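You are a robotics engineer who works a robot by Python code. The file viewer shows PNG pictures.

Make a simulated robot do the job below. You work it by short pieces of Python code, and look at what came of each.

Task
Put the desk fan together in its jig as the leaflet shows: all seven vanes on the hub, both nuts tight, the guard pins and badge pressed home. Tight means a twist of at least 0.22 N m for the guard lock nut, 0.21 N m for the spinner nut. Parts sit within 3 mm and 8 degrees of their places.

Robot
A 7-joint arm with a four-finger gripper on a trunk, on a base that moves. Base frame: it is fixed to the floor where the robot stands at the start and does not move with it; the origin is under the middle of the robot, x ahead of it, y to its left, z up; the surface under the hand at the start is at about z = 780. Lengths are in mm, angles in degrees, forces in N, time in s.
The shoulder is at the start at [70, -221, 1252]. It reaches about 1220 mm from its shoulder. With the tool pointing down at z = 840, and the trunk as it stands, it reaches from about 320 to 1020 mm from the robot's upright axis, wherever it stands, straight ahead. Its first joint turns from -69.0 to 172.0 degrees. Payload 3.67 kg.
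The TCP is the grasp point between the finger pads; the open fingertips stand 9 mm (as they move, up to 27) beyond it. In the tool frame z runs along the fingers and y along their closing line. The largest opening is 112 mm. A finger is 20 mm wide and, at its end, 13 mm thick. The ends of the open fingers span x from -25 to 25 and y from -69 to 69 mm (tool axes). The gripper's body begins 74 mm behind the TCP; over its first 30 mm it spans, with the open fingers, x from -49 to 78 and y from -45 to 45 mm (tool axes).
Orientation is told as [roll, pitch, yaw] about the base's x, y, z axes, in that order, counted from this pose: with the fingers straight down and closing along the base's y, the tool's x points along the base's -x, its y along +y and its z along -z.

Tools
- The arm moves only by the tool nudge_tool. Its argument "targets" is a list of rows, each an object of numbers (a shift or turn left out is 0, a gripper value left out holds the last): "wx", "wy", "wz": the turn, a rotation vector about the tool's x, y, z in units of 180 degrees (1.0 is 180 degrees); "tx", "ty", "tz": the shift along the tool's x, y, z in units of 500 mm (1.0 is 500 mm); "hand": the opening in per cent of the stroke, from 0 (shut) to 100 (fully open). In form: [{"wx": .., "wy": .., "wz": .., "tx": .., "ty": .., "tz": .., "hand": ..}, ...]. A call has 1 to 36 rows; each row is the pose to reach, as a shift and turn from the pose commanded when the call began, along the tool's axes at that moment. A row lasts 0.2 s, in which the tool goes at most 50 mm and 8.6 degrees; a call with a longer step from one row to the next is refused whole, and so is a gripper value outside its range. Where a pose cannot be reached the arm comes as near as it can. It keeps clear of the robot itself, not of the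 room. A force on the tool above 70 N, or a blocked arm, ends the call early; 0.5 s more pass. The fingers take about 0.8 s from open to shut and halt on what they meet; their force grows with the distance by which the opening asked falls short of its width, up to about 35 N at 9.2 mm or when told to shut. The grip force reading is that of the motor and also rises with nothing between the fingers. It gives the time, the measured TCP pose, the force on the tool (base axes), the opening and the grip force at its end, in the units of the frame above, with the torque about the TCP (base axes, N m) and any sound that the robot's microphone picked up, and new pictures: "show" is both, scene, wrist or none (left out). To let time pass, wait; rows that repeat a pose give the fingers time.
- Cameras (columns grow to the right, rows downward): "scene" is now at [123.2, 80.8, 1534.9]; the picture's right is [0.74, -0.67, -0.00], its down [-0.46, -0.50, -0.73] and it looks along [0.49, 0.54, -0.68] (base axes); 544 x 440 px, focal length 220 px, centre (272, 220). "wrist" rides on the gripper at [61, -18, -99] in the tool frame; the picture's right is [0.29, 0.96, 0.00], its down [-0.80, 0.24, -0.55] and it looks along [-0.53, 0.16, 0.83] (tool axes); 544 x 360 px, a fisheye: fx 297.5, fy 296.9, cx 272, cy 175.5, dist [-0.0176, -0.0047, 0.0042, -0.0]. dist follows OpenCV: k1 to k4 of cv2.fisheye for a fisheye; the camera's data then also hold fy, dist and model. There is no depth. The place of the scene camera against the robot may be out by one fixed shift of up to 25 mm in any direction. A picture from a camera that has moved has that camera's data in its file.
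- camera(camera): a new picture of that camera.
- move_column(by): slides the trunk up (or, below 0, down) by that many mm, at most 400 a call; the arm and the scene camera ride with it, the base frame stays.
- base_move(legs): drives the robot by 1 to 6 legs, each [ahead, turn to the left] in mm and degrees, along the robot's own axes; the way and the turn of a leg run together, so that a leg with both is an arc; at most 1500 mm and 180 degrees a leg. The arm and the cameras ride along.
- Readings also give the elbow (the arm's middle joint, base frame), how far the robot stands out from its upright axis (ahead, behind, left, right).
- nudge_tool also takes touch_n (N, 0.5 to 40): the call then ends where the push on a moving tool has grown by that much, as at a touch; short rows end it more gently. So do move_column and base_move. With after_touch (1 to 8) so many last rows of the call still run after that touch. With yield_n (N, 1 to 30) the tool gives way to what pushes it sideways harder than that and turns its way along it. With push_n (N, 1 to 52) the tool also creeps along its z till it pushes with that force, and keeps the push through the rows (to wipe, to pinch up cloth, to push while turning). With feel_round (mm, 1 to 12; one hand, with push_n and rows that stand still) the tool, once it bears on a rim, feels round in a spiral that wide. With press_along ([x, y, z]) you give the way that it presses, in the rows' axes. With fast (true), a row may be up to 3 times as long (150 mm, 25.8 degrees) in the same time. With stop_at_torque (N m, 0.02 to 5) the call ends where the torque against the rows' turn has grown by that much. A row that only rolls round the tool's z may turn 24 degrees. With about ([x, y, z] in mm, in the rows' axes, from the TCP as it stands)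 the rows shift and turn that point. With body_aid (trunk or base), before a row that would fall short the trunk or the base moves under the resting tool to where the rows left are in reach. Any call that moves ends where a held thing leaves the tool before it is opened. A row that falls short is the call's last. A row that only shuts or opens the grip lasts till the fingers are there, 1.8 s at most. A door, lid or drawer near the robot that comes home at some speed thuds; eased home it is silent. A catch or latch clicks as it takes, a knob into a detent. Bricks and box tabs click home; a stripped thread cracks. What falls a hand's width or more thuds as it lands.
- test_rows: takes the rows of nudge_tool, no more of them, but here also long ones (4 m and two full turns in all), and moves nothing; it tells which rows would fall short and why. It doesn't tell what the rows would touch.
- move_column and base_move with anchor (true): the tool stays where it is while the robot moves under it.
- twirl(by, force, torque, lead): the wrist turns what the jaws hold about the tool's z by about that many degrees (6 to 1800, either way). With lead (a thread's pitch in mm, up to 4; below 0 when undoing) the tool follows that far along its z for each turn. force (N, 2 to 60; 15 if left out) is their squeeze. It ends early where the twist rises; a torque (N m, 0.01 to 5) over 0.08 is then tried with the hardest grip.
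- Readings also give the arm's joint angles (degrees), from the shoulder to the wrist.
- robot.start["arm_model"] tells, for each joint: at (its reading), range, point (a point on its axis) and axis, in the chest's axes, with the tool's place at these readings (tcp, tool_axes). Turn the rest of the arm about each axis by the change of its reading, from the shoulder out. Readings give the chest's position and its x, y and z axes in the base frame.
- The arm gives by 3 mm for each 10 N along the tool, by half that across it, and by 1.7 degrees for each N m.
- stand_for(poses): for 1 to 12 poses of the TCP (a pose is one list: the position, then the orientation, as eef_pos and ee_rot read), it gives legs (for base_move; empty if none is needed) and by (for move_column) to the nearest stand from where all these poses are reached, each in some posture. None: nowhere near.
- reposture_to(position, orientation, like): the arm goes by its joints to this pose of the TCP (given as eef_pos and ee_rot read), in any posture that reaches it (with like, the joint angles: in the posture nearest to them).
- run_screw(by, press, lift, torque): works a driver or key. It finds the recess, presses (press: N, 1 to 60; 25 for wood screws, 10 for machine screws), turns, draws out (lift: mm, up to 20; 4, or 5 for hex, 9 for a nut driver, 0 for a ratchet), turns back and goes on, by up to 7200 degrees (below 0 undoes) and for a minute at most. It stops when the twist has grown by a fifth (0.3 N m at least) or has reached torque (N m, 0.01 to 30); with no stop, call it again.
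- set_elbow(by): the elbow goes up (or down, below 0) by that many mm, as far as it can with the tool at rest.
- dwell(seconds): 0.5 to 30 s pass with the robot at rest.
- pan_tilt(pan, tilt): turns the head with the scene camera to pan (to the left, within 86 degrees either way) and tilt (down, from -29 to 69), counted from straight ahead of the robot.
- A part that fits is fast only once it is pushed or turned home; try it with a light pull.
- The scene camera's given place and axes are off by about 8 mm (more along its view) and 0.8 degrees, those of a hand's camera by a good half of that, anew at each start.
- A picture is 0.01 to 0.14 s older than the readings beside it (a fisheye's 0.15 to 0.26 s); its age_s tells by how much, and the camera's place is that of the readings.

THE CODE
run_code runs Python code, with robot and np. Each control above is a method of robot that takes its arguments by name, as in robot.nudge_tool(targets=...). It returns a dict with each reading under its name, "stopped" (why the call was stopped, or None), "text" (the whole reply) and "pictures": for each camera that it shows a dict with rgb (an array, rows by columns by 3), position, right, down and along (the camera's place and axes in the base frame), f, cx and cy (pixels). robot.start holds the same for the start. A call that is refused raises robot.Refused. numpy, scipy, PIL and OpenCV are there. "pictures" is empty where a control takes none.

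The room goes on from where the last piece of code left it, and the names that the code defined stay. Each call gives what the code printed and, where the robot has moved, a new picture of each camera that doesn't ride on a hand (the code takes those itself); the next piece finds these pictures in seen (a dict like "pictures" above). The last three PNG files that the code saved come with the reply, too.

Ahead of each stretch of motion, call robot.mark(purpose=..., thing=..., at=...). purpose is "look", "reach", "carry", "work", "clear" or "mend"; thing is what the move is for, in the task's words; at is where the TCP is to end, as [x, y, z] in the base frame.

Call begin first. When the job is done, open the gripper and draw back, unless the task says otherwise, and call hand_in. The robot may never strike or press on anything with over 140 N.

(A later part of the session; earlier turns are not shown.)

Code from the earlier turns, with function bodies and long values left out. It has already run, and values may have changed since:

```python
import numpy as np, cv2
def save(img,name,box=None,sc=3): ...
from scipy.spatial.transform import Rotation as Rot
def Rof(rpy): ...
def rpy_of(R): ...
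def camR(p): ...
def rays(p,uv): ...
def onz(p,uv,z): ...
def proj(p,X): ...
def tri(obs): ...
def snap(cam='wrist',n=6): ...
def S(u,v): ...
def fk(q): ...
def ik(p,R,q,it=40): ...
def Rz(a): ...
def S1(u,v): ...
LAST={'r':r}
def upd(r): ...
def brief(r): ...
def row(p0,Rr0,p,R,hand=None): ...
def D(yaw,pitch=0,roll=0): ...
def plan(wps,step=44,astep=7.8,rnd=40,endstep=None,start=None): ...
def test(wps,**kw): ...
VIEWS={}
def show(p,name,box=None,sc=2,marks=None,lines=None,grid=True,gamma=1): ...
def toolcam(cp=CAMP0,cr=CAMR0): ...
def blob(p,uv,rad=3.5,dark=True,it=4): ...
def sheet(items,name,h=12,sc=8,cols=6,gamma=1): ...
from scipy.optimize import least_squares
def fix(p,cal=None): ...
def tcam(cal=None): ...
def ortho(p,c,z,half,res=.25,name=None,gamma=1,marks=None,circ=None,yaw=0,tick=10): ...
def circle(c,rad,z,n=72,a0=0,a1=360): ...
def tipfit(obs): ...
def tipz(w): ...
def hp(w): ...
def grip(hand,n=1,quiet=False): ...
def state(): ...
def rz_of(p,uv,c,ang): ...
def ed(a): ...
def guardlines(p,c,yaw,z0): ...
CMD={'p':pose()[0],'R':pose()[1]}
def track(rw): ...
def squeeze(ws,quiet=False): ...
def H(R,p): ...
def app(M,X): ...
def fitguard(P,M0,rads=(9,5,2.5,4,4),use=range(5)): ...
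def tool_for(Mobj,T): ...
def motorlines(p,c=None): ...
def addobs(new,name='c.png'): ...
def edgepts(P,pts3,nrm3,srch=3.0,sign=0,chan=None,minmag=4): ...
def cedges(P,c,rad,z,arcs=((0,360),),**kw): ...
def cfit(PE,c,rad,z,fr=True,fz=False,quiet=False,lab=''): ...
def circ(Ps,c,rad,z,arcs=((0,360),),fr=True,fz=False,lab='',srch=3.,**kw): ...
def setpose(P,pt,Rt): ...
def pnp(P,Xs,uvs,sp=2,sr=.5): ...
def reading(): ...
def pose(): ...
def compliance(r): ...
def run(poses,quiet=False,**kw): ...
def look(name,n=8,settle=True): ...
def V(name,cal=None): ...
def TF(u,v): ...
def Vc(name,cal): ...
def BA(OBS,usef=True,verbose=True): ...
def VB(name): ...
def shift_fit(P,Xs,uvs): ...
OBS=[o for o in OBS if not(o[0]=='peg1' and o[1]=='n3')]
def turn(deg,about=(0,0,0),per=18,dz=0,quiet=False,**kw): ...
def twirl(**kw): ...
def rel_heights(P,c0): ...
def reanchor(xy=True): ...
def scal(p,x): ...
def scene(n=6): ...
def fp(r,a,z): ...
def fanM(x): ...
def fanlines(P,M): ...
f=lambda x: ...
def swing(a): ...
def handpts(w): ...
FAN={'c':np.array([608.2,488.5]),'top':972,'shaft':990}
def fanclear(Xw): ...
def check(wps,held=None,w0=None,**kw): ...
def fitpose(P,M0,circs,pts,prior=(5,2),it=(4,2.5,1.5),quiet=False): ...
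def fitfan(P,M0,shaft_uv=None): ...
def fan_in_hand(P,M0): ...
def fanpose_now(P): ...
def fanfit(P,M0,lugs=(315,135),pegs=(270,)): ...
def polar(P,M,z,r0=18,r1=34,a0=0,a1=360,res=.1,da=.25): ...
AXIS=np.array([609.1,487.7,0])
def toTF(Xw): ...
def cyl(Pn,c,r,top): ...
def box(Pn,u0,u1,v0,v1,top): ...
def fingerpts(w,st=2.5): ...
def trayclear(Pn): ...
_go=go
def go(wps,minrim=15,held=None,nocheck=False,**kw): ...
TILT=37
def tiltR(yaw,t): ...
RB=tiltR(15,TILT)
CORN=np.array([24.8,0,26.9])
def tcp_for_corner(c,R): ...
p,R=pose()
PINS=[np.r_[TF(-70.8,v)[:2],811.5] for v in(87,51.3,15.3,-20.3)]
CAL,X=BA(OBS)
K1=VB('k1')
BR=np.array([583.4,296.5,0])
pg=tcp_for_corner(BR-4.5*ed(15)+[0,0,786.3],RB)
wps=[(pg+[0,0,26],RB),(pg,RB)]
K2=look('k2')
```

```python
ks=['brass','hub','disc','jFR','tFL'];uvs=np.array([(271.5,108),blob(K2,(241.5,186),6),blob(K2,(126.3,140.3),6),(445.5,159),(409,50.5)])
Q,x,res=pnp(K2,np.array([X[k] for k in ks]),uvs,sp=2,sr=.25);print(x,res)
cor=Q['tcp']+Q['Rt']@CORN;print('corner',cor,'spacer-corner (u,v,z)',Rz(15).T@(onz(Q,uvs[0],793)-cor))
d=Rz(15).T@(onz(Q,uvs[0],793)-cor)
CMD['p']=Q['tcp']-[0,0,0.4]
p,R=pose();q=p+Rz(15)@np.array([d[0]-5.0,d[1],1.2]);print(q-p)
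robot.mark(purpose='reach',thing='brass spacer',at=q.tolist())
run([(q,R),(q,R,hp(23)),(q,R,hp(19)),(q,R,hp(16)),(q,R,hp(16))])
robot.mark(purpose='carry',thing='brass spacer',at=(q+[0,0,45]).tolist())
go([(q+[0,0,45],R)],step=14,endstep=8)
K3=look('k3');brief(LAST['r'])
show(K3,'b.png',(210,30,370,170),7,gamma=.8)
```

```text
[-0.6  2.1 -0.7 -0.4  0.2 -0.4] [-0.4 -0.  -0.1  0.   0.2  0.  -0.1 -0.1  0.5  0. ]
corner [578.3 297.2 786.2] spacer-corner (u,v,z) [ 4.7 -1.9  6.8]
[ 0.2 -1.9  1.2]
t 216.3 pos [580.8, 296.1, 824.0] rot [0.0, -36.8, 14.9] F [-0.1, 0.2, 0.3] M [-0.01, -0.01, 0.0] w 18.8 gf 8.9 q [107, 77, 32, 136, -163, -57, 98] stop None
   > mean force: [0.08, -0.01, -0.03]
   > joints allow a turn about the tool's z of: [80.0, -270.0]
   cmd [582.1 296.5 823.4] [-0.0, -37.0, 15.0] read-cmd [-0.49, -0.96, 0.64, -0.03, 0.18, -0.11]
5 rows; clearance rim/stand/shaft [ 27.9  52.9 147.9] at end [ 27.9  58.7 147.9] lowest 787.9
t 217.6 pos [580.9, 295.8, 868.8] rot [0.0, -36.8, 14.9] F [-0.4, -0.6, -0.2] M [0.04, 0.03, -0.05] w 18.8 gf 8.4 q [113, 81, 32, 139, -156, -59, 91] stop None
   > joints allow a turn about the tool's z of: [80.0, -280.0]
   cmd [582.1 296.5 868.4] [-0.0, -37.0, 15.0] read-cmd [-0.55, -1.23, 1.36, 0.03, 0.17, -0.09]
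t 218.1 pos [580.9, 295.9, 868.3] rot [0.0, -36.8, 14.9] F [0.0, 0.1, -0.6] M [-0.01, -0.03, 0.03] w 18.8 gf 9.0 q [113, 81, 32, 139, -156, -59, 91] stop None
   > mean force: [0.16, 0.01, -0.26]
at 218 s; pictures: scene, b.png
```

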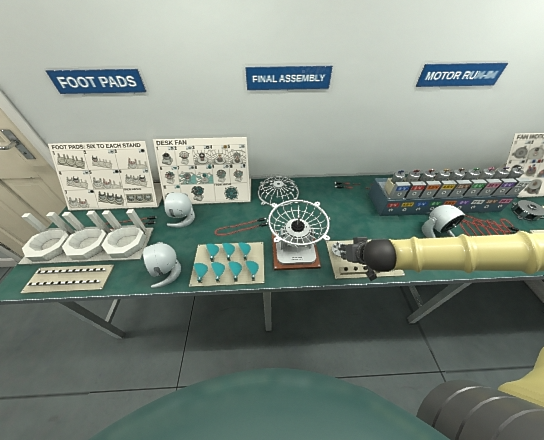

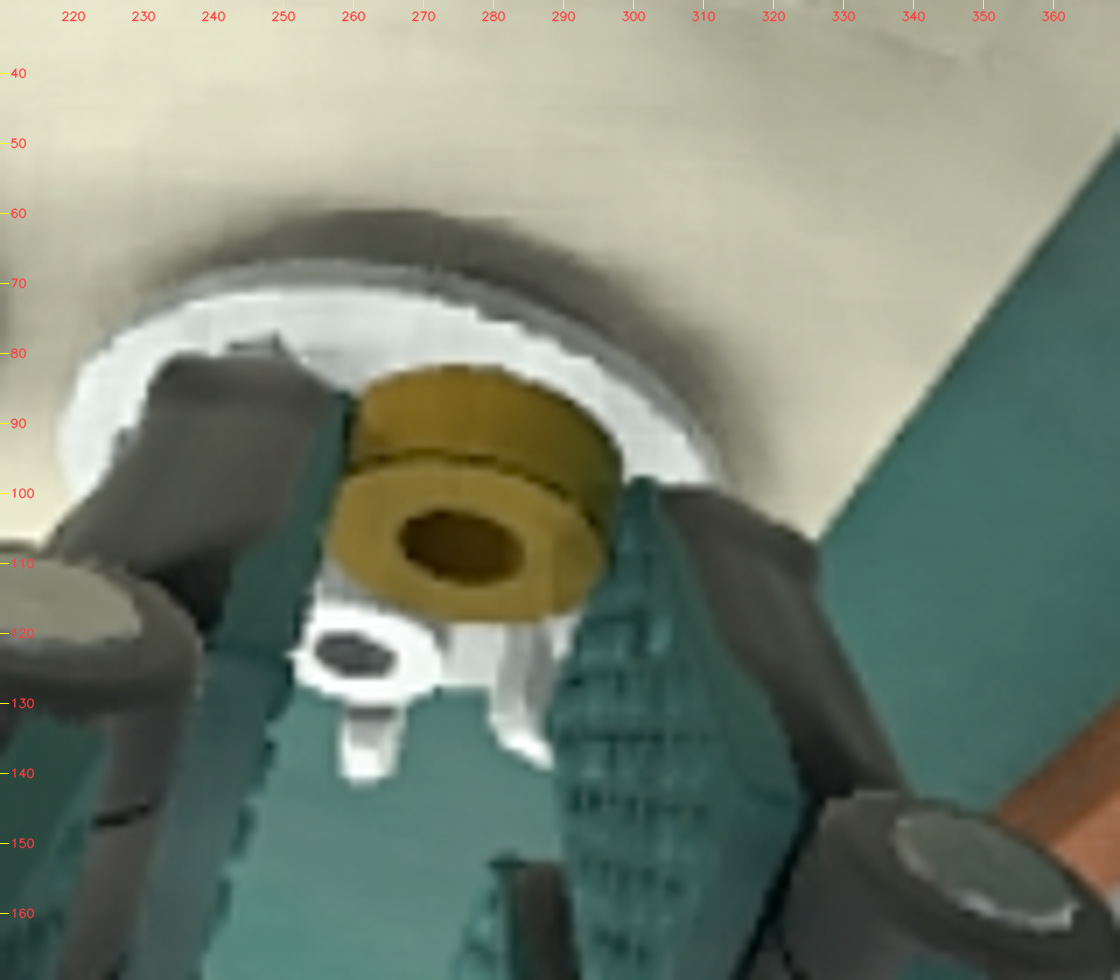

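```python
p,R=pose();cor=p+R@CORN
top=onz(K3,blob(K3,(275.3,107.7),10),cor[2]+6.0);print(Rz(15).T@(top-cor))
x=circ(K3,top,9.85,top[2],arcs=((-30,60),),sign=1,chan=(-1,0,2),lab='spacer top',fr=False)
SPT=R.T@(top-p)   # top centre of the spacer in the tool frame
def tcp_for(pt_tool,target,R): return np.array(target)-R@pt_tool
pe=tcp_for(SPT,AXIS+[0,0,1006],RB);print(pe)
wps=[(p+[-4,-8,150],RB),(np.r_[p[:2]+[0,25],1062],RB),(pe+[3,-25,22],RB),(pe,RB)]
test(wps,rnd=25)
robot.mark(purpose='carry',thing='brass spacer',at=pe.tolist())
go(wps,rnd=25,endstep=5,held=np.array([SPT+R.T@np.array([a,b,-8]) for a in(-10,10) for b in(-10,10)]))
K4=look('k4')
show(K4,'a.png',lines=fanlines(K4,H(Rz(15.05),AXIS+[0,0,921.3])));show(K4,'b.png',(220,30,340,140),9,gamma=.7)
```

```text
[ 4.7 -0.3  6. ]
spacer top c [582.84, 296.35] r 9.85 z 838.03 n 23 med 0.15
[ 608.   487.7 1036.4]
11 rows; would fall short: row 4, 5, 6 (row 4: joint 4 at its end (1 is at the shoulder); short by 42.0 mm and 0.0 degrees; another posture of the arm reaches the last pose; with body_aid the robot looks for a place from which the rows are in reach)
13 rows; clearance rim/stand/shaft [28.2 59.  10. ] at end [76.6 73.  10. ] lowest 835.9
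t 219.3 pos [582.3, 286.3, 970.9] rot [0.0, -36.7, 14.9] F [-0.6, 0.2, -0.5] M [-0.03, 0.02, 0.0] w 18.8 gf 8.4 q [125, 90, 38, 144, -140, -67, 75] stop None
   > out of reach, approached as far as the arm can: row 4 (row 4: joint 4 at its end (1 is at the shoulder); short by 29.0 mm and 0.0 degrees)
   > joints allow a turn about the tool's z of: [90.0, -240.0]
   cmd [ 608.   487.7 1036.4] [0.0, -37.0, 15.0] read-cmd [-25.72, -200.84, -64.24, -0.01, 0.31, -0.06]
at 220 s; pictures: scene, a.png, b.png
```

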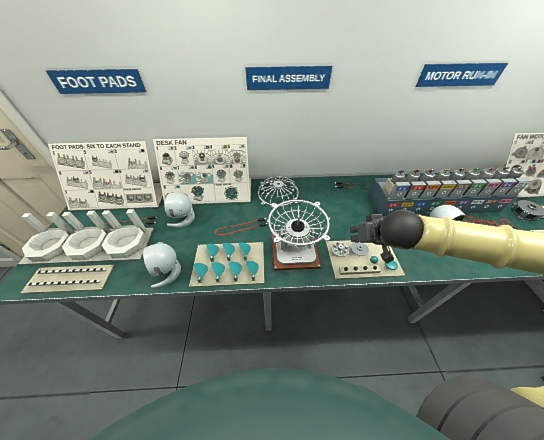

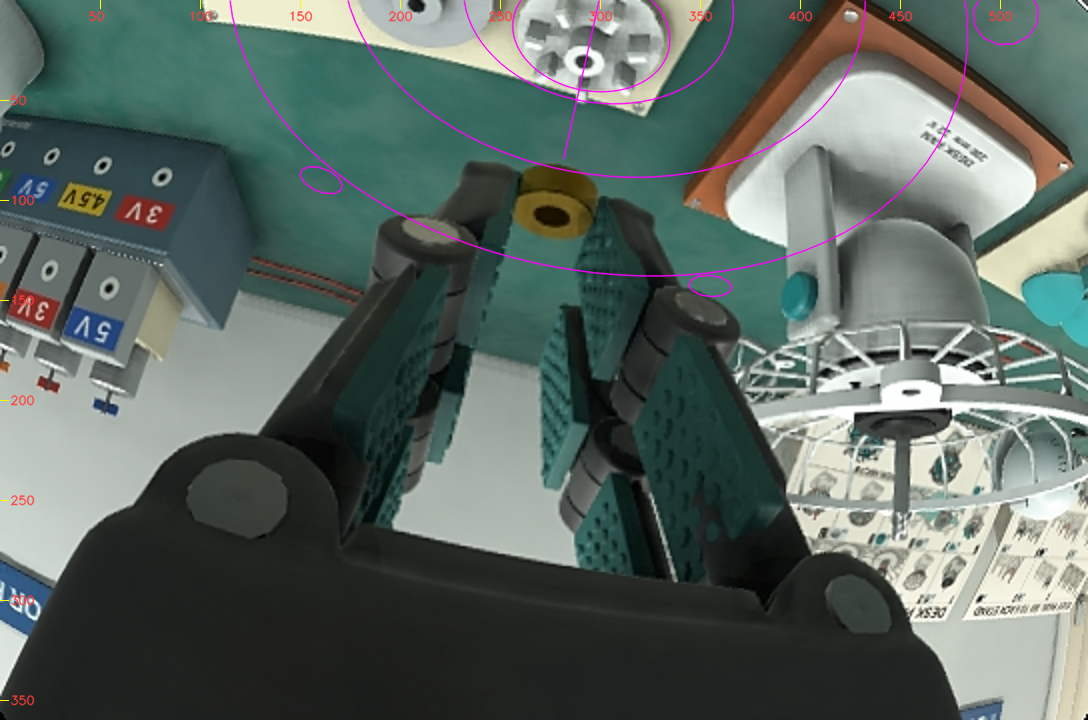

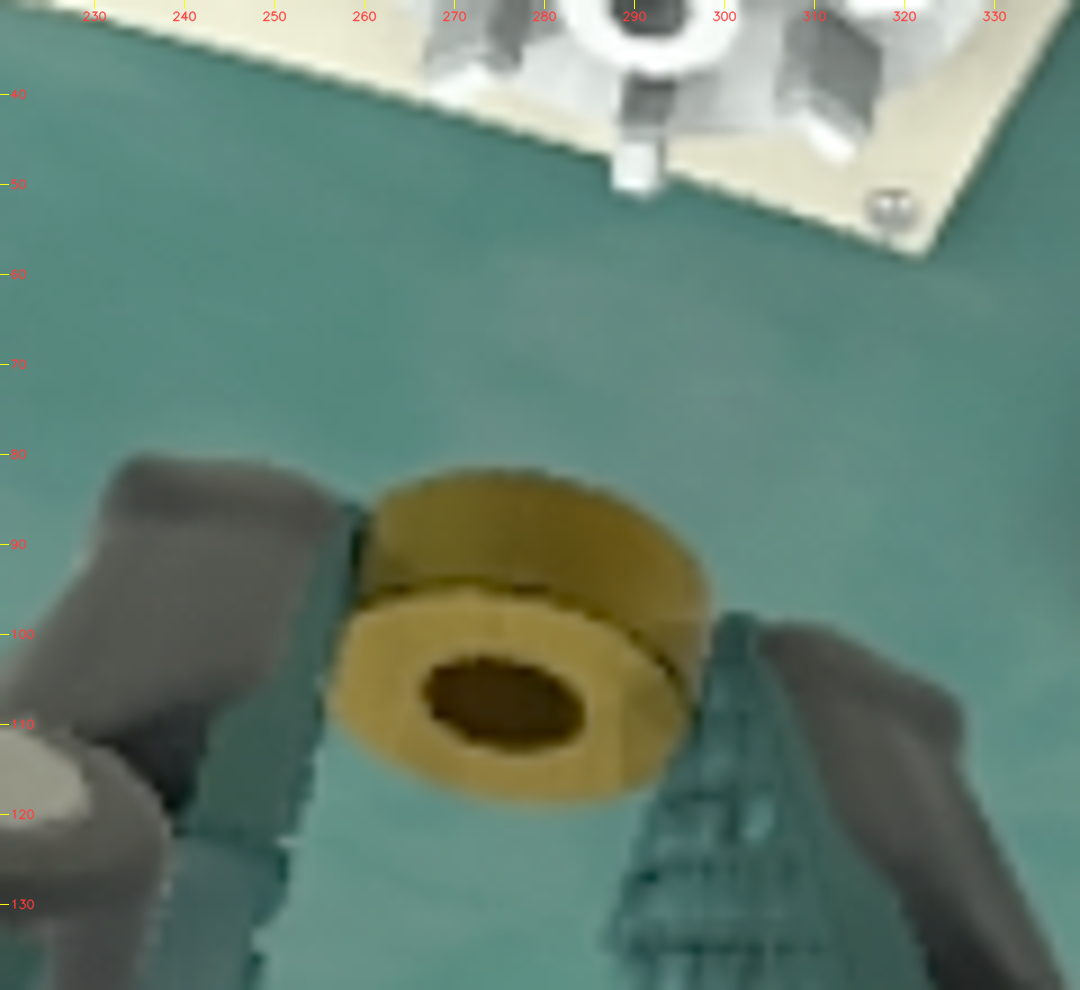

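```python
def reach_ok(ps):
    p0,Rr0=pose();n=len(ps)
    if n>36: ps=[ps[int(i)] for i in np.linspace(0,n-1,36)]
    t=robot.test_rows(targets=[row(p0,Rr0,*c) for c in ps])['text']
    if 'every row is in reach' not in t: print(t);return False
    return True
def go(wps,minrim=15,held=None,nocheck=False,**kw):
    pk={k:v for k,v in kw.items() if k in('step','astep','rnd','endstep')}
    if not nocheck:
        m=check(wps,held=held,**pk)
        assert m[0]>=minrim,'path too near the guard'
    assert reach_ok(plan(wps,**pk)),'out of reach'
    r=_go(wps,**kw)
    if 'out of reach' in r['text']:
        CMD['p']=reading()[0];raise RuntimeError('fell short')
    return r
CMD['p']=reading()[0];CMD['R']=RB;print(CMD['p'])
p,R=pose();RB2=tiltR(-35,TILT)
pe=tcp_for(SPT,AXIS+[0,0,1006],RB2);print(pe)
HELD=np.array([SPT+RB.T@np.array([a,b,-8]) for a in(-10,10) for b in(-10,10)])
wps=[((625,292,1010),tiltR(3,TILT)),((635,335,1066),tiltR(-15,TILT)),(pe+[3,-25,24],RB2),(pe,RB2)]
robot.mark(purpose='carry',thing='brass spacer',at=pe.tolist())
go(wps,rnd=25,endstep=5,held=HELD)
K5=look('k5')
show(K5,'a.png',lines=fanlines(K5,H(Rz(15.05),AXIS+[0,0,921.3])));show(K5,'b.png',(220,30,340,140),9,gamma=.7)
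```

```text
[582.6 286.1 972.6]
[ 608.3  488.5 1036.4]
12 rows; clearance rim/stand/shaft [39.5 73.  10. ] at end [76.6 73.  10. ] lowest 937.4
t 222.7 pos [604.9, 494.0, 1035.6] rot [-0.6, -36.8, -34.7] F [-0.5, -0.2, -0.7] M [0.04, -0.03, 0.0] w 18.8 gf 9.3 q [117, 39, 54, 126, -106, -93, 143] stop None
   > joints allow a turn about the tool's z of: [30.0, -320.0]
   cmd [ 608.3  488.5 1036.4] [0.0, -37.0, -35.0] read-cmd [-2.65, 6.15, -1.33, -0.34, 0.34, -0.05]
at 223 s; pictures: scene, a.png, b.png
```

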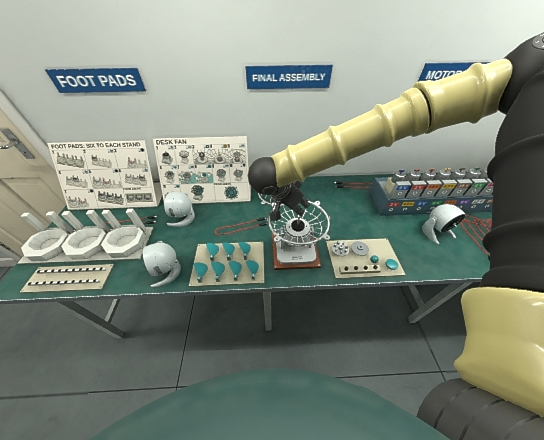

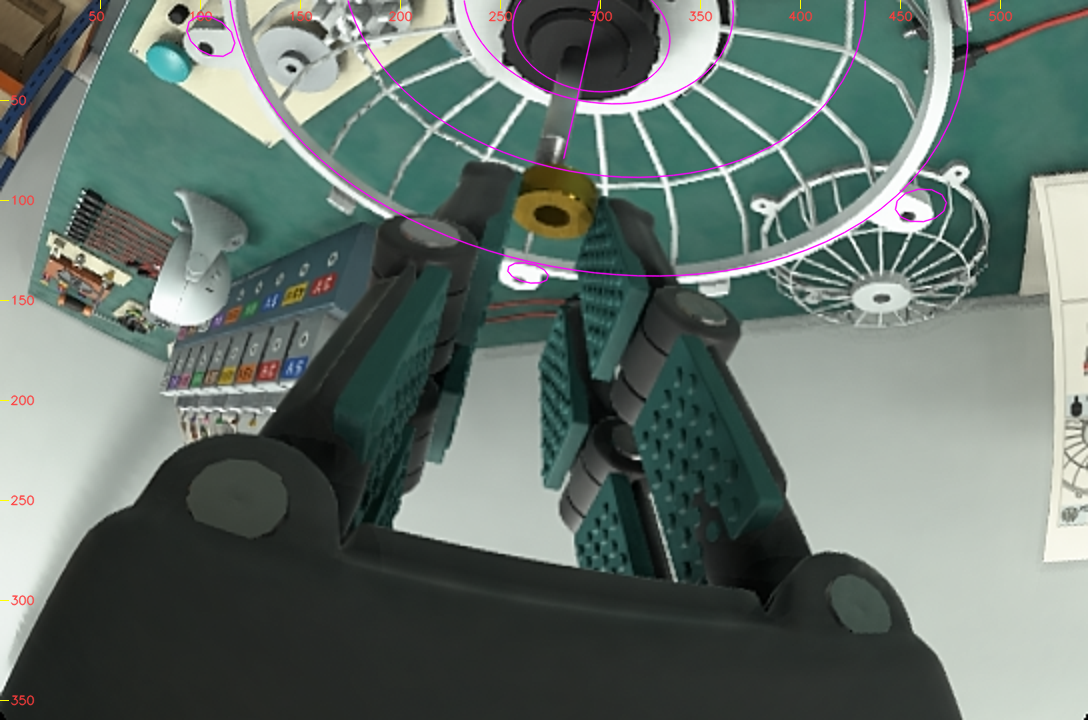

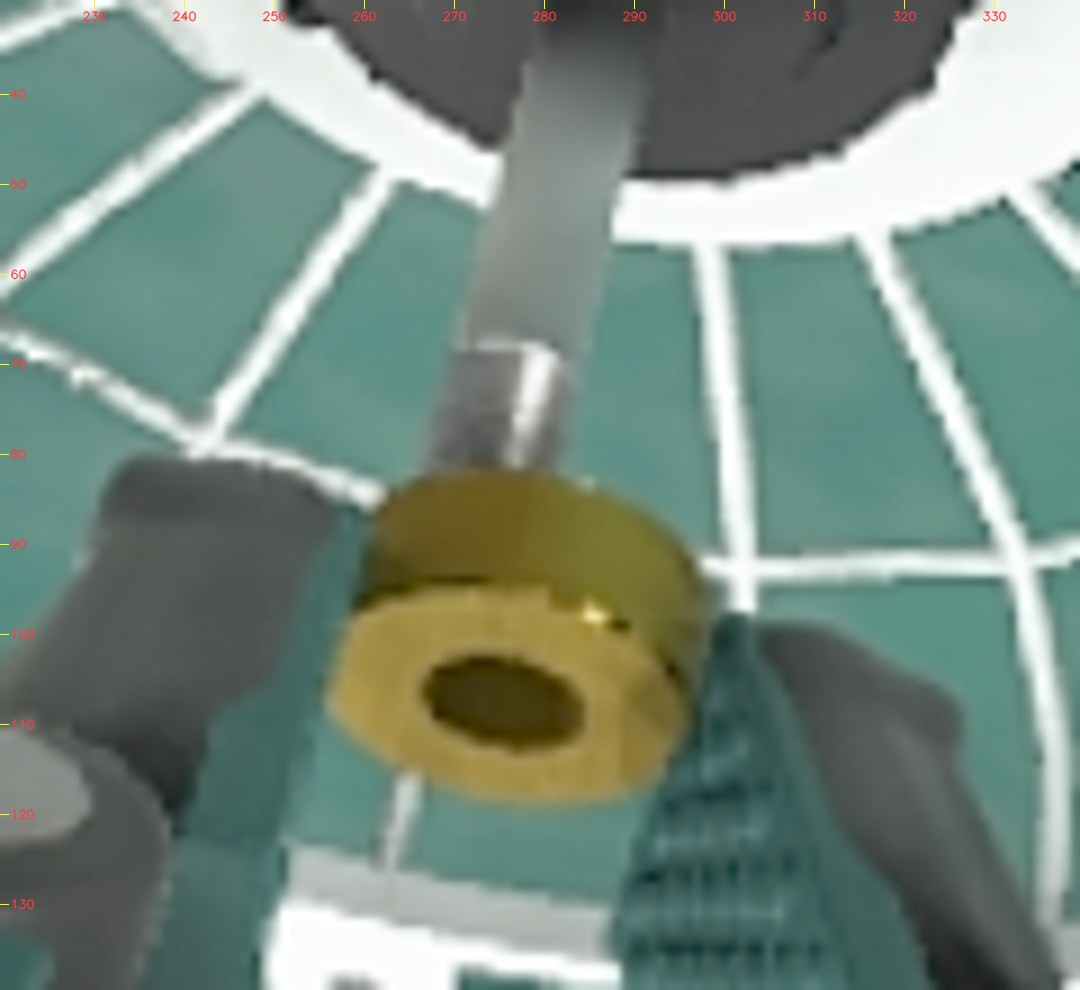

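```python
def lugpts(P,M0,lugs,rad=5.5): 
    out=[]
    for a in lugs:
        uv=proj(P,app(M0,fp(114,a,40.3)));dist=np.linalg.norm(app(M0,fp(114,a,40.3))-P['position'])
        out.append((fp(114,a,40.3),blob(P,uv,max(2.5,min(9,900/dist)))))
    return out
def shaft_axis(P,c,zs,r_=4.0,srch=3):
    """lateral offset and apparent radius of the shaft from its two outline edges"""
    o=P['position'];d=(np.r_[c[:2],0]-o*[1,1,0]);d/=np.linalg.norm(d);n=np.array([-d[1],d[0],0]);out=[]
    for s in(-1,1):
        pts=np.array([np.r_[c[:2],z]+s*r_*n for z in zs]);e=edgepts(P,pts,np.tile(s*n,(len(zs),1)),srch=srch)
        rd=rays(P,e);t=((np.r_[c[:2],0]-o)@d)/(rd@d);out.append(np.median((o+rd*t[:,None]-np.r_[c[:2],0])@n))
    return (out[0]+out[1])/2,(out[1]-out[0])/2,n
M0=H(Rz(15.05),AXIS+[2.7,-6.1,922.3])
pts=[(fp(114,45,40.3),blob(K5,(454,107.5),4.5)),(fp(114,225,40.3),blob(K5,(102.5,24),4.5)),(fp(114,315,40.3),blob(K5,(258.5,140.5),3))]
az=fitfan(K5,M0)
MK=fitpose(K5,M0,[(42.6,3,az+130,az+172,-1),(42.6,3,az+190,az+230,-1),(23.54,17,az+110,az+165,1),(23.54,17,az+195,az+250,1),(103.5,41,az+90,az+130,-1),(103.5,41,az+205,az+250,-1)],pts,prior=(3,.4))
tip=app(MK,[0,0,69]);print('tip',tip)
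off,rad,n=shaft_axis(K5,tip,np.linspace(960,984,13));print(off,rad,n)
p,R=pose();sp=p+R@SPT;print('spacer top',sp,'bottom',sp[2]-8)
show(K5,'a.png',(220,10,340,130),9,gamma=.7,lines=[proj(K5,circle(tip,4,z)) for z in (tip[2],tip[2]-11,tip[2]-49)]+[proj(K5,circle(sp,10,z)) for z in(sp[2],sp[2]-8)]+[proj(K5,circle(sp,4.3,sp[2]))])
```

```text
pose [611.6 482.3 923.2] [0.44, -0.92, 15.73] med 0.72 pts [-0.2 -1.   0.1 -0.3  0.2 -0.1]
tip [610.7 481.5 992.2]
1.242085198933943 3.8802052638897284 [0.5 0.9 0. ]
spacer top [ 609.1  487.7 1006. ] bottom 997.9999999999999
at 223 s; pictures: a.png
```

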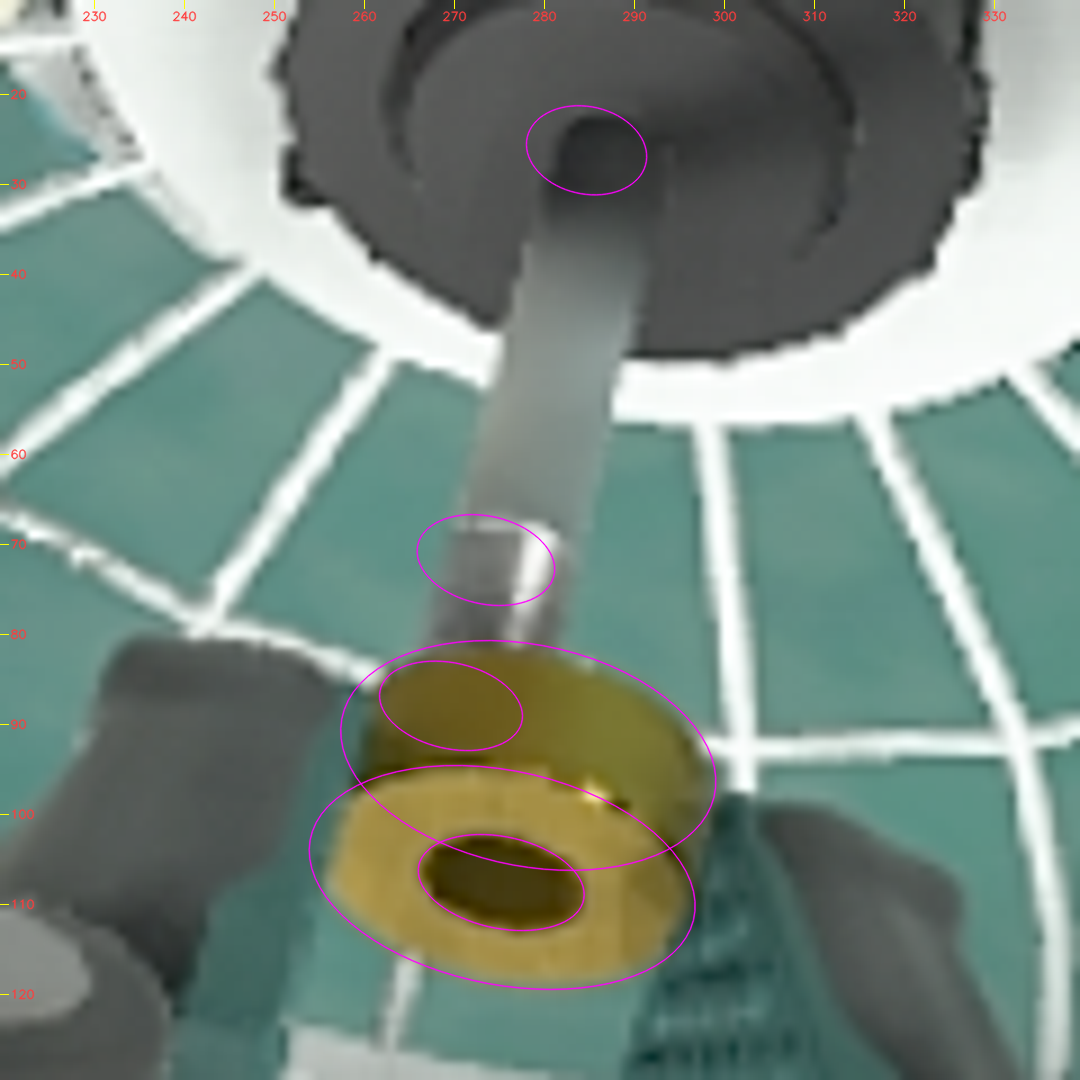

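```python
def resid(P,M,circs,sr=1.5):
    for r_,z_,a0,a1,sg in circs:
        C=circle((0,0),r_,z_,max(6,int((a1-a0)/3)),a0,a1);Nn=C.copy();Nn[:,2]=0;Nn/=r_
        e=edgepts(P,app(M,C),Nn@M[:3,:3].T,srch=sr,sign=sg)
        if not len(e): print(r_,z_,'none');continue
        o=M[:3,:3].T@(P['position']-M[:3,3]);dd=rays(P,e)@M[:3,:3];Qq=o+dd*((z_-o[2])/dd[:,2])[:,None];rr=np.hypot(Qq[:,0],Qq[:,1])-r_
        print((r_,z_,int(a0),int(a1)),len(e),'med %.2f sd %.2f'%(np.median(rr),rr.std()))
ck=[(42.6,3,az+130,az+172,-1),(42.6,3,az+190,az+230,-1),(23.54,17,az+110,az+165,1),(23.54,17,az+195,az+250,1),(103.5,41,az+90,az+130,-1),(103.5,41,az+205,az+250,-1)]
resid(K5,MK,ck,2.5)
show(K5,'a.png',(80,0,300,160),5,gamma=.8,lines=fanlines(K5,MK));show(K5,'b.png',(280,0,500,160),5,gamma=.8,lines=fanlines(K5,MK))
```

```text
(42.6, 3, 265, 307) 15 med 0.11 sd 0.78
(42.6, 3, 325, 365) 14 med 0.25 sd 0.21
(23.54, 17, 245, 300) 19 med -1.39 sd 0.85
(23.54, 17, 330, 385) 19 med -0.58 sd 0.47
(103.5, 41, 225, 265) 8 med -0.06 sd 0.08
(103.5, 41, 340, 385) 13 med 0.00 sd 0.38
at 223 s; pictures: a.png, b.png
```

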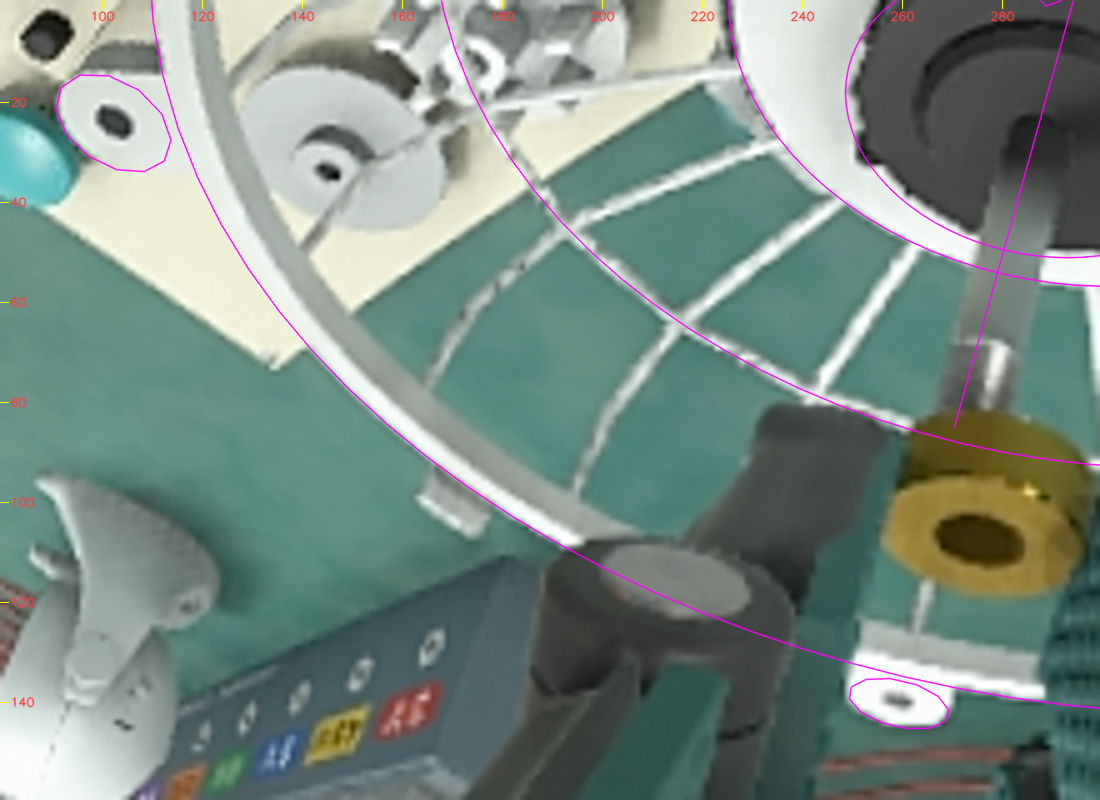

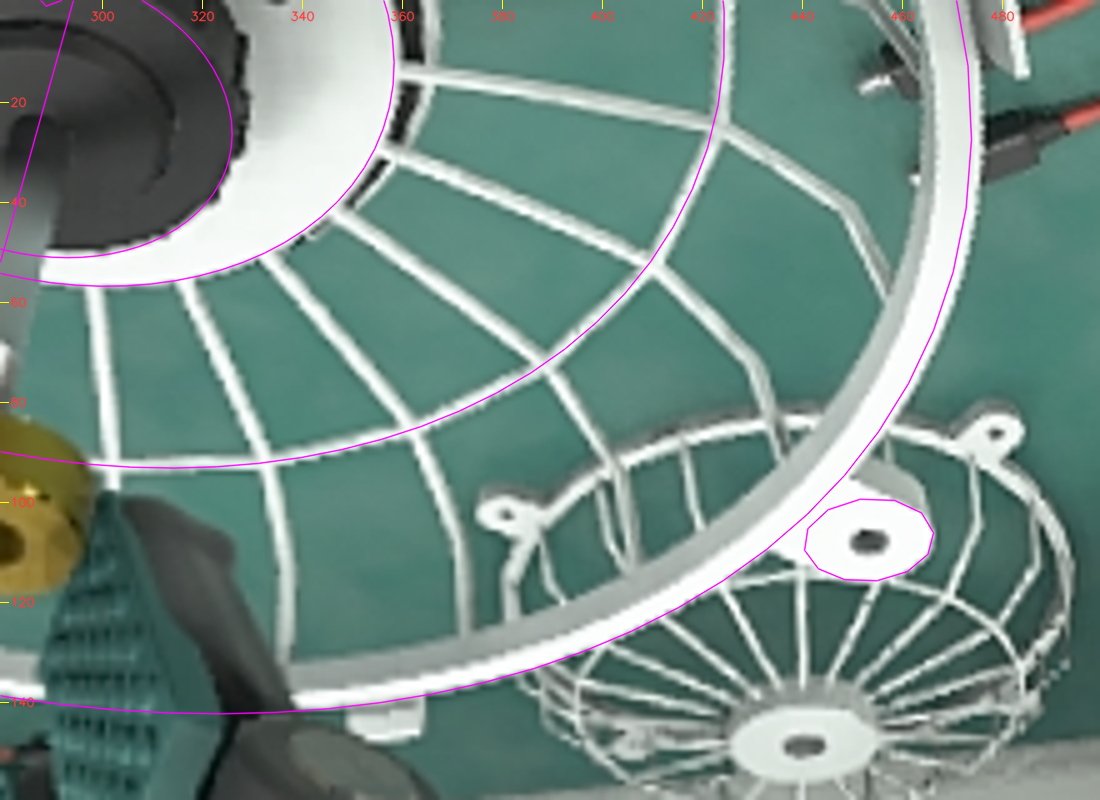

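```python
FM=dict(gx=0.,gy=0.,rimo=103.5,rimi=98.5,rimz=41.,plr=42.6,nuto=23.54,nuti=16.08,nutz=17.,tipz=69.,lugz=41.)
KEYS=list(FM)
def fancircs(m,az):
    g=(m['gx'],m['gy'])
    return [(g,m['rimo'],m['rimz'],az+95,az+265,-1,20),(g,m['rimi'],m['rimz'],az-85,az+85,1,20),(g,m['rimo'],m['rimz']-6,az-60,az+60,-1,20),
            (g,m['plr'],3.,az+100,az+260,-1,20),(g,m['plr'],0.,az-55,az+55,-1,15),((0,0),m['nuto'],m['nutz'],az+105,az+255,1,15),((0,0),m['nuto'],3.,az-60,az+60,1,15),((0,0),m['nuti'],m['nutz'],az-80,az+80,1,2)]
def getedges(P,M,cs,sr):
    out=[]
    for c,r_,z_,a0,a1,sg,mm in cs:
        C=circle(c,r_,z_,max(6,int((a1-a0)/(2.5 if r_>90 else 4))),a0,a1);Nn=(C-[c[0],c[1],z_])/r_
        e=edgepts(P,app(M,C),Nn@M[:3,:3].T,srch=sr,sign=sg,minmag=mm)
        out.append(rays(P,e) if len(e) else np.zeros((0,3)))
    return out
def edgeres(P,M,cs,ES):
    o=M[:3,:3].T@(P['position']-M[:3,3]);out=[]
    for (c,r_,z_,*_),d in zip(cs,ES):
        dd=d@M[:3,:3];t=(z_-o[2])/dd[:,2];Qq=o+dd*t[:,None]
        out.append((np.hypot(Qq[:,0]-c[0],Qq[:,1]-c[1])-r_)/t*297/.35)
    return np.concatenate(out)
def mpt(m,k): return np.array([0,0,m['tipz']]) if k=='tip' else fp(114,k,m['lugz'])+[m['gx'],m['gy'],0]
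VS={'f1':(H(Rz(12),[607.5,535,930.6]),{'tip':(274.5,128.3),135:(421,55.5)}),
    'f2':(H(Rz(12.2),[609.3,532.3,929.7]),{'tip':(255,223.5),315:(21,59),135:(438.5,259)}),
    'f3':(H(Rz(15.15),[609.4,486.2,941.8]),{'tip':(260,229),315:(25,62.5),135:(439.5,261.5)}),
    'f8':(H(Rz(15.05),[609.1,487.7,921]),{'tip':(259,230.5),315:(26,65),135:(437,261.5)}),
    'n7':(H(Rz(15.1),[607.3,486.6,921.3]),{'tip':(258,220.3)}),
    'k5':(MK,{45:(453.3,107.8),225:(102.3,24),315:(259,139.7)})}
PV={k:V(k) for k in VS};MS={k:VS[k][0] for k in VS}
PT_={k:{a:(blob(PV[k],uv,7.5,False) if a=='tip' and k in('f2','f3','f8') else (np.array(uv) if a=='tip' else blob(PV[k],uv,6.5 if k!='k5' else 4))) for a,uv in VS[k][1].items()} for k in VS}
sheet([(k+str(a),PV[k],uv) for k in VS for a,uv in PT_[k].items()],'c.png',h=12,sc=6,cols=8)
for sr in(3,2,1.3):
    AZ={k:fitfan(PV[k],MS[k]) for k in VS};ES={k:getedges(PV[k],MS[k],fancircs(FM,AZ[k]),sr) for k in VS}
    def unpack(x):
        m=dict(zip(KEYS,x[:len(KEYS)]));d=x[len(KEYS):].reshape(-1,6)
        return m,{k:H(Rot.from_rotvec(v[3:],degrees=True).as_matrix()@MS[k][:3,:3],MS[k][:3,3]+v[:3]) for k,v in zip(VS,d)}
    def f(x):
        m,Ms=unpack(x);out=[]
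        for k in VS:
            out.append(edgeres(PV[k],Ms[k],fancircs(m,AZ[k]),ES[k]))
            out+=[(proj(PV[k],app(Ms[k],mpt(m,a)))-uv)/.15 for a,uv in PT_[k].items()]
            out.append(Ms[k][:2,2]*57.3/.3);out.append([(np.degrees(np.arctan2(Ms[k][1,0],Ms[k][0,0]))-(12.1 if k in('f1','f2') else 15.1))/.3])
        return np.concatenate(out+[(x[:len(KEYS)]-np.array([0,0,103.5,98.5,41,42.6,23.54,16.08,17,69,41]))/1.])
    s=least_squares(f,np.r_[[FM[k] for k in KEYS],np.zeros(6*len(VS))],loss='cauchy',max_nfev=20);FM,MS=unpack(s.x)
print({k:round(v,2) for k,v in FM.items()},np.median(np.abs(s.fun)))
for k in VS: print(k,MS[k][:3,3],np.round(Rot.from_matrix(MS[k][:3,:3]).as_euler('xyz',degrees=True),2).tolist(),[np.round(proj(PV[k],app(MS[k],mpt(FM,a)))-uv,1).tolist() for a,uv in PT_[k].items()])
tip=app(MS['k5'],mpt(FM,'tip'));print('tip',tip,shaft_axis(K5,tip,np.linspace(960,984,13)))
```

```text
{'gx': np.float64(0.13), 'gy': np.float64(-0.26), 'rimo': np.float64(103.77), 'rimi': np.float64(98.99), 'rimz': np.float64(40.5), 'plr': np.float64(42.49), 'nuto': np.float64(23.2), 'nuti': np.float64(15.87), 'nutz': np.float64(16.34), 'tipz': np.float64(68.6), 'lugz': np.float64(40.34)} 0.36359503487657907
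f1 [607.5 535.3 930.6] [0.18, -0.27, 12.09] [[-0.2, 0.8], [-0.3, 0.0]]
f2 [609.2 532.6 930.2] [0.28, -0.01, 12.02] [[-2.9, -1.0], [-0.2, 0.0], [-0.4, 0.0]]
f3 [609.2 486.6 942.1] [0.29, 0.14, 14.98] [[-2.5, 0.0], [-0.2, -0.0], [-0.5, -0.1]]
f8 [608.8 488.  921.2] [-0.07, 0.28, 14.94] [[-2.3, 0.0], [-0.1, 0.0], [-0.5, -0.0]]
n7 [607.2 486.9 921.7] [0.54, 0.48, 15.11] [[-0.0, -0.1]]
k5 [611.7 483.2 923.7] [0.29, -0.48, 15.18] [[-0.1, -0.0], [0.0, -0.1], [0.1, 0.0]]
tip [611.3 482.7 992.3] (np.float64(0.19144941905174817), np.float64(3.700273624492489), array([0.5, 0.9, 0. ]))
at 223 s; pictures: c.png
```

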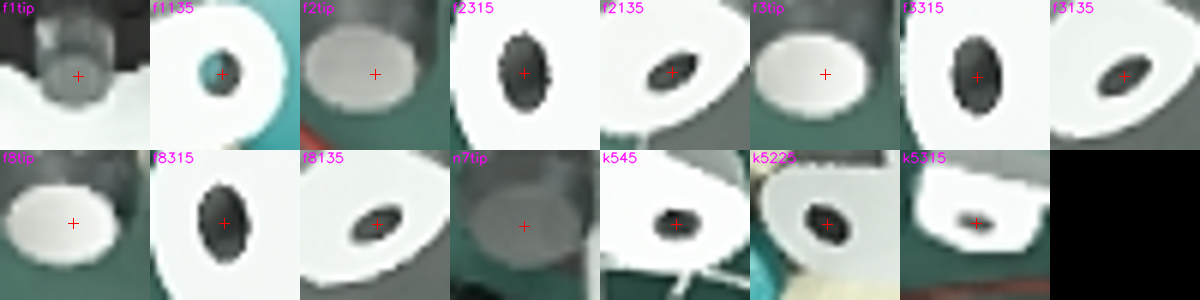

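```python
def fanfit(P,M0,lugs=(),tipuv=None,quiet=False,extra=None,its=(3,2,1.3),use=None):
    M=M0.copy()
    for sr in its:
        az=fitfan(P,M);cs=fancircs(FM,az)
        if use is not None: cs=[cs[i] for i in use]
        ES=getedges(P,M,cs,sr);pts=[]
        for a in lugs:
            Xw=app(M,mpt(FM,a));pts.append((a,blob(P,proj(P,Xw),max(3,min(9,900/np.linalg.norm(Xw-P['position']))))))
        if tipuv is not None: pts.append(('tip',np.array(tipuv)))
        mk=lambda x:H(Rot.from_rotvec(x[3:],degrees=True).as_matrix()@M[:3,:3],M[:3,3]+x[:3])
        def f(x):
            Mx=mk(x)
            return np.concatenate([edgeres(P,Mx,cs,ES)]+[(proj(P,app(Mx,mpt(FM,a)))-uv)/.15 for a,uv in pts]+[Mx[:2,2]*57.3/.3,[(np.degrees(np.arctan2(Mx[1,0],Mx[0,0]))-15.05)/.3]])
        s=least_squares(f,np.zeros(6),loss='cauchy');M=mk(s.x)
    if not quiet: print('fan',M[:3,3],np.round(Rot.from_matrix(M[:3,:3]).as_euler('xyz',degrees=True),2).tolist(),'n',len(s.fun),'med',np.median(np.abs(s.fun)).round(2),[np.round(proj(P,app(M,mpt(FM,a)))-uv,1).tolist() for a,uv in pts])
    return M
p,R=pose()
q=tcp_for(SPT,tip+[0.1,0.15,10.5],R)
go([(q,R)],step=4,endstep=2)
K6=look('k6')
MK=fanfit(K6,MS['k5'],lugs=(45,225,315));tip=app(MK,mpt(FM,'tip'))
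p,R=pose();print('tip',tip,shaft_axis(K6,tip,np.linspace(960,982,13)),'spacer',p+R@SPT, blob(K6,(275.3,107.7),10),blob(K5,(275.3,107.7),10))
```

```text
3 rows; clearance rim/stand/shaft [72.9 71.   5.4] at end [72.9 71.   5.4] lowest 996.0
t 224.0 pos [607.1, 489.1, 1031.7] rot [-0.6, -36.8, -34.7] F [0.6, 0.5, -1.4] M [0.01, 0.01, -0.03] w 18.8 gf 8.3 q [117, 39, 54, 126, -106, -93, 143] stop None
   > joints allow a turn about the tool's z of: [30.0, -320.0]
   cmd [ 610.6  483.7 1033.2] [0.0, -37.0, -35.0] read-cmd [-2.75, 6.0, -1.52, -0.33, 0.33, 0.0]
fan [611.3 481.8 923.5] [0.28, -0.47, 15.18] n 180 med 0.52 [[-0.1, -0.1], [-0.0, -0.0], [0.0, -0.0]]
tip [610.8 481.3 992.1] (np.float64(0.1821127030134826), np.float64(3.8708294702348405), array([0.5, 0.9, 0. ])) spacer [ 611.4  482.9 1002.8] [275.5 107.6] [275.4 107.6]
at 225 s; pictures: scene
```

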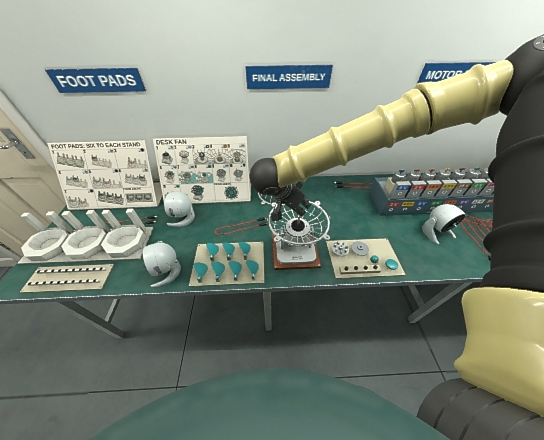

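```python
q=tcp_for(SPT,tip+[0.1,0.15,9.7],R)
robot.mark(purpose='carry',thing='brass spacer',at=(q-[0,0,12]).tolist())
run([(q,R),(q-[0,0,0.5],R)]+[(q-[0,0,z],R) for z in np.arange(1.7,11,1.3)],touch_n=4)
K7=look('k7');brief(LAST['r'])
MK=fanfit(K7,MK,lugs=(45,225,315));tip=app(MK,mpt(FM,'tip'))
p,R=pose();print('tip',tip,'spacer',p+R@SPT)
show(K7,'b.png',(220,30,340,140),9,gamma=.7)
```

```text
t 226.9 pos [609.4, 489.1, 1019.8] rot [-0.6, -36.8, -34.7] F [-1.3, -0.6, -0.1] M [-0.02, 0.01, 0.0] w 18.8 gf 8.3 q [116, 39, 54, 126, -108, -93, 144] stop None
   > joints allow a turn about the tool's z of: [30.0, -320.0]
   cmd [ 610.2  482.3 1021.4] [0.0, -37.0, -35.0] read-cmd [-1.57, 6.45, -1.63, -0.32, 0.38, -0.06]
t 227.4 pos [609.4, 489.1, 1019.8] rot [-0.6, -36.8, -34.7] F [0.6, -0.4, -0.1] M [-0.03, 0.01, 0.0] w 18.8 gf 8.7 q [116, 39, 54, 126, -108, -93, 144] stop None
   > mean force: [0.05, -0.24, 0.18]
fan [610.7 481.9 923.2] [0.3, -0.44, 15.14] n 191 med 0.47 [[-0.1, -0.1], [-0.1, -0.0], [0.3, -0.0]]
tip [610.3 481.4 991.8] spacer [610.9 481.5 991. ]
at 227 s; pictures: scene, b.png
```

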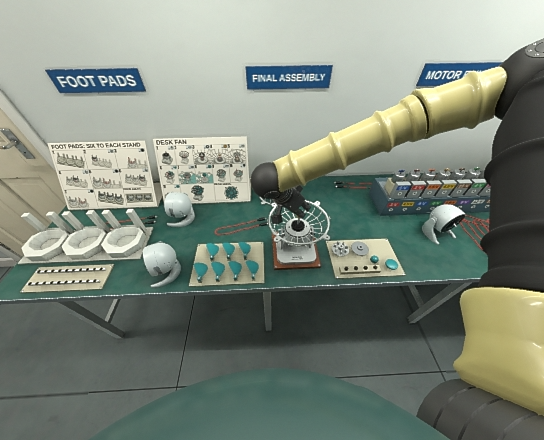

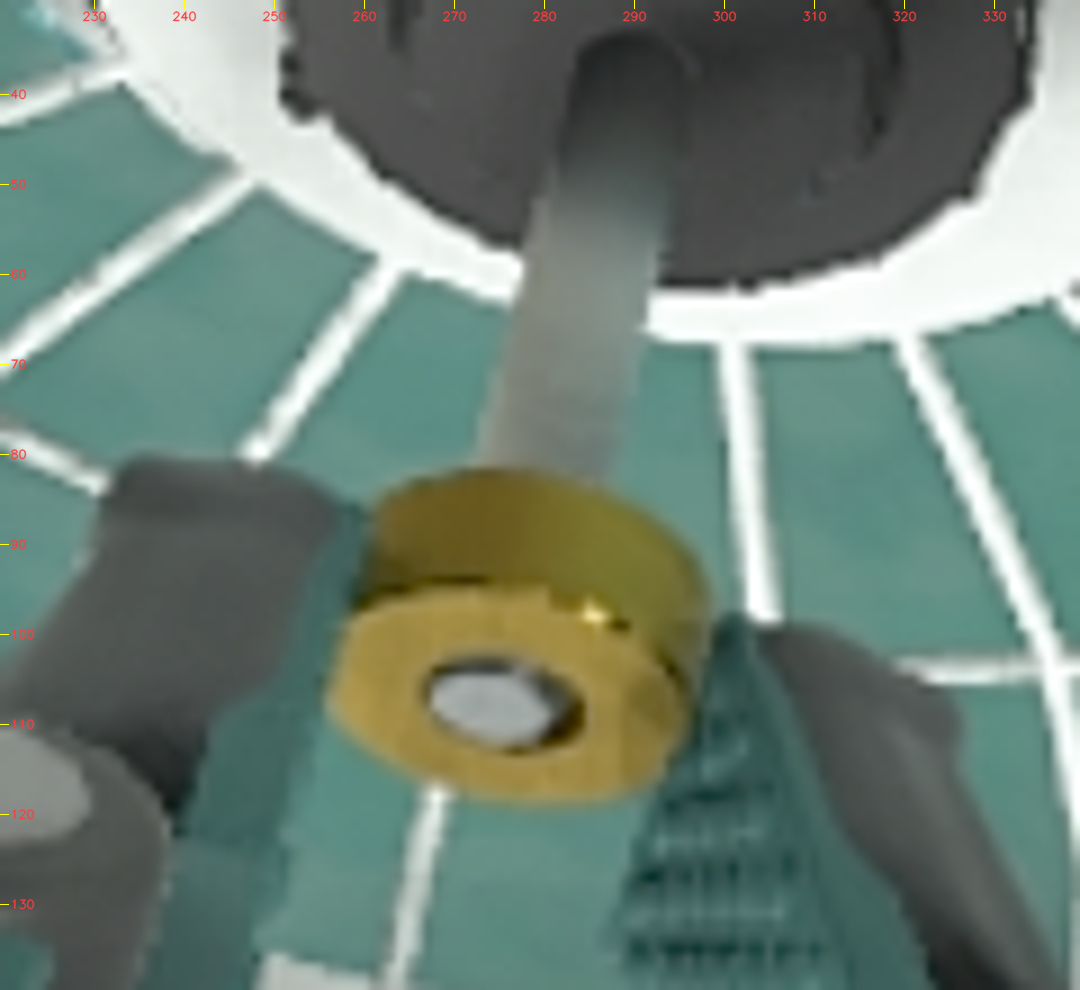

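```python
FAN.update(c=MK[:2,3].copy(),top=974,shaft=993)
p,R=pose();ax=MK[:3,2]
q=p-38.5*ax+[-0.3,-0.1,0]
robot.mark(purpose='carry',thing='brass spacer',at=q.tolist())
go([(q,R)],step=5,endstep=2.5,touch_n=7,minrim=10)
K8=look('k8');brief(LAST['r'])
show(K8,'a.png');show(K8,'b.png',(220,50,350,190),7,gamma=.7)
```

```text
9 rows; clearance rim/stand/shaft [21.1 20.7  4.3] at end [21.1 20.7  4.3] lowest 945.7
t 229.6 pos [606.9, 489.3, 981.8] rot [-0.6, -37.0, -34.7] F [-1.3, -2.6, 0.3] M [-0.09, 0.02, -0.05] w 18.8 gf 8.4 q [112, 38, 52, 125, -111, -91, 146] stop None
   > joints allow a turn about the tool's z of: [30.0, -320.0]
   cmd [610.1 482.5 982.9] [0.0, -37.0, -35.0] read-cmd [-2.61, 6.75, -0.97, -0.41, 0.3, -0.01]
t 230.1 pos [606.9, 489.3, 981.7] rot [-0.6, -37.0, -34.7] F [-1.3, -2.2, 1.0] M [-0.07, -0.01, -0.02] w 18.8 gf 8.3 q [112, 38, 52, 125, -111, -91, 146] stop None
   > mean force: [-0.6, -2.52, 0.6]
at 230 s; pictures: scene, a.png, b.png
```

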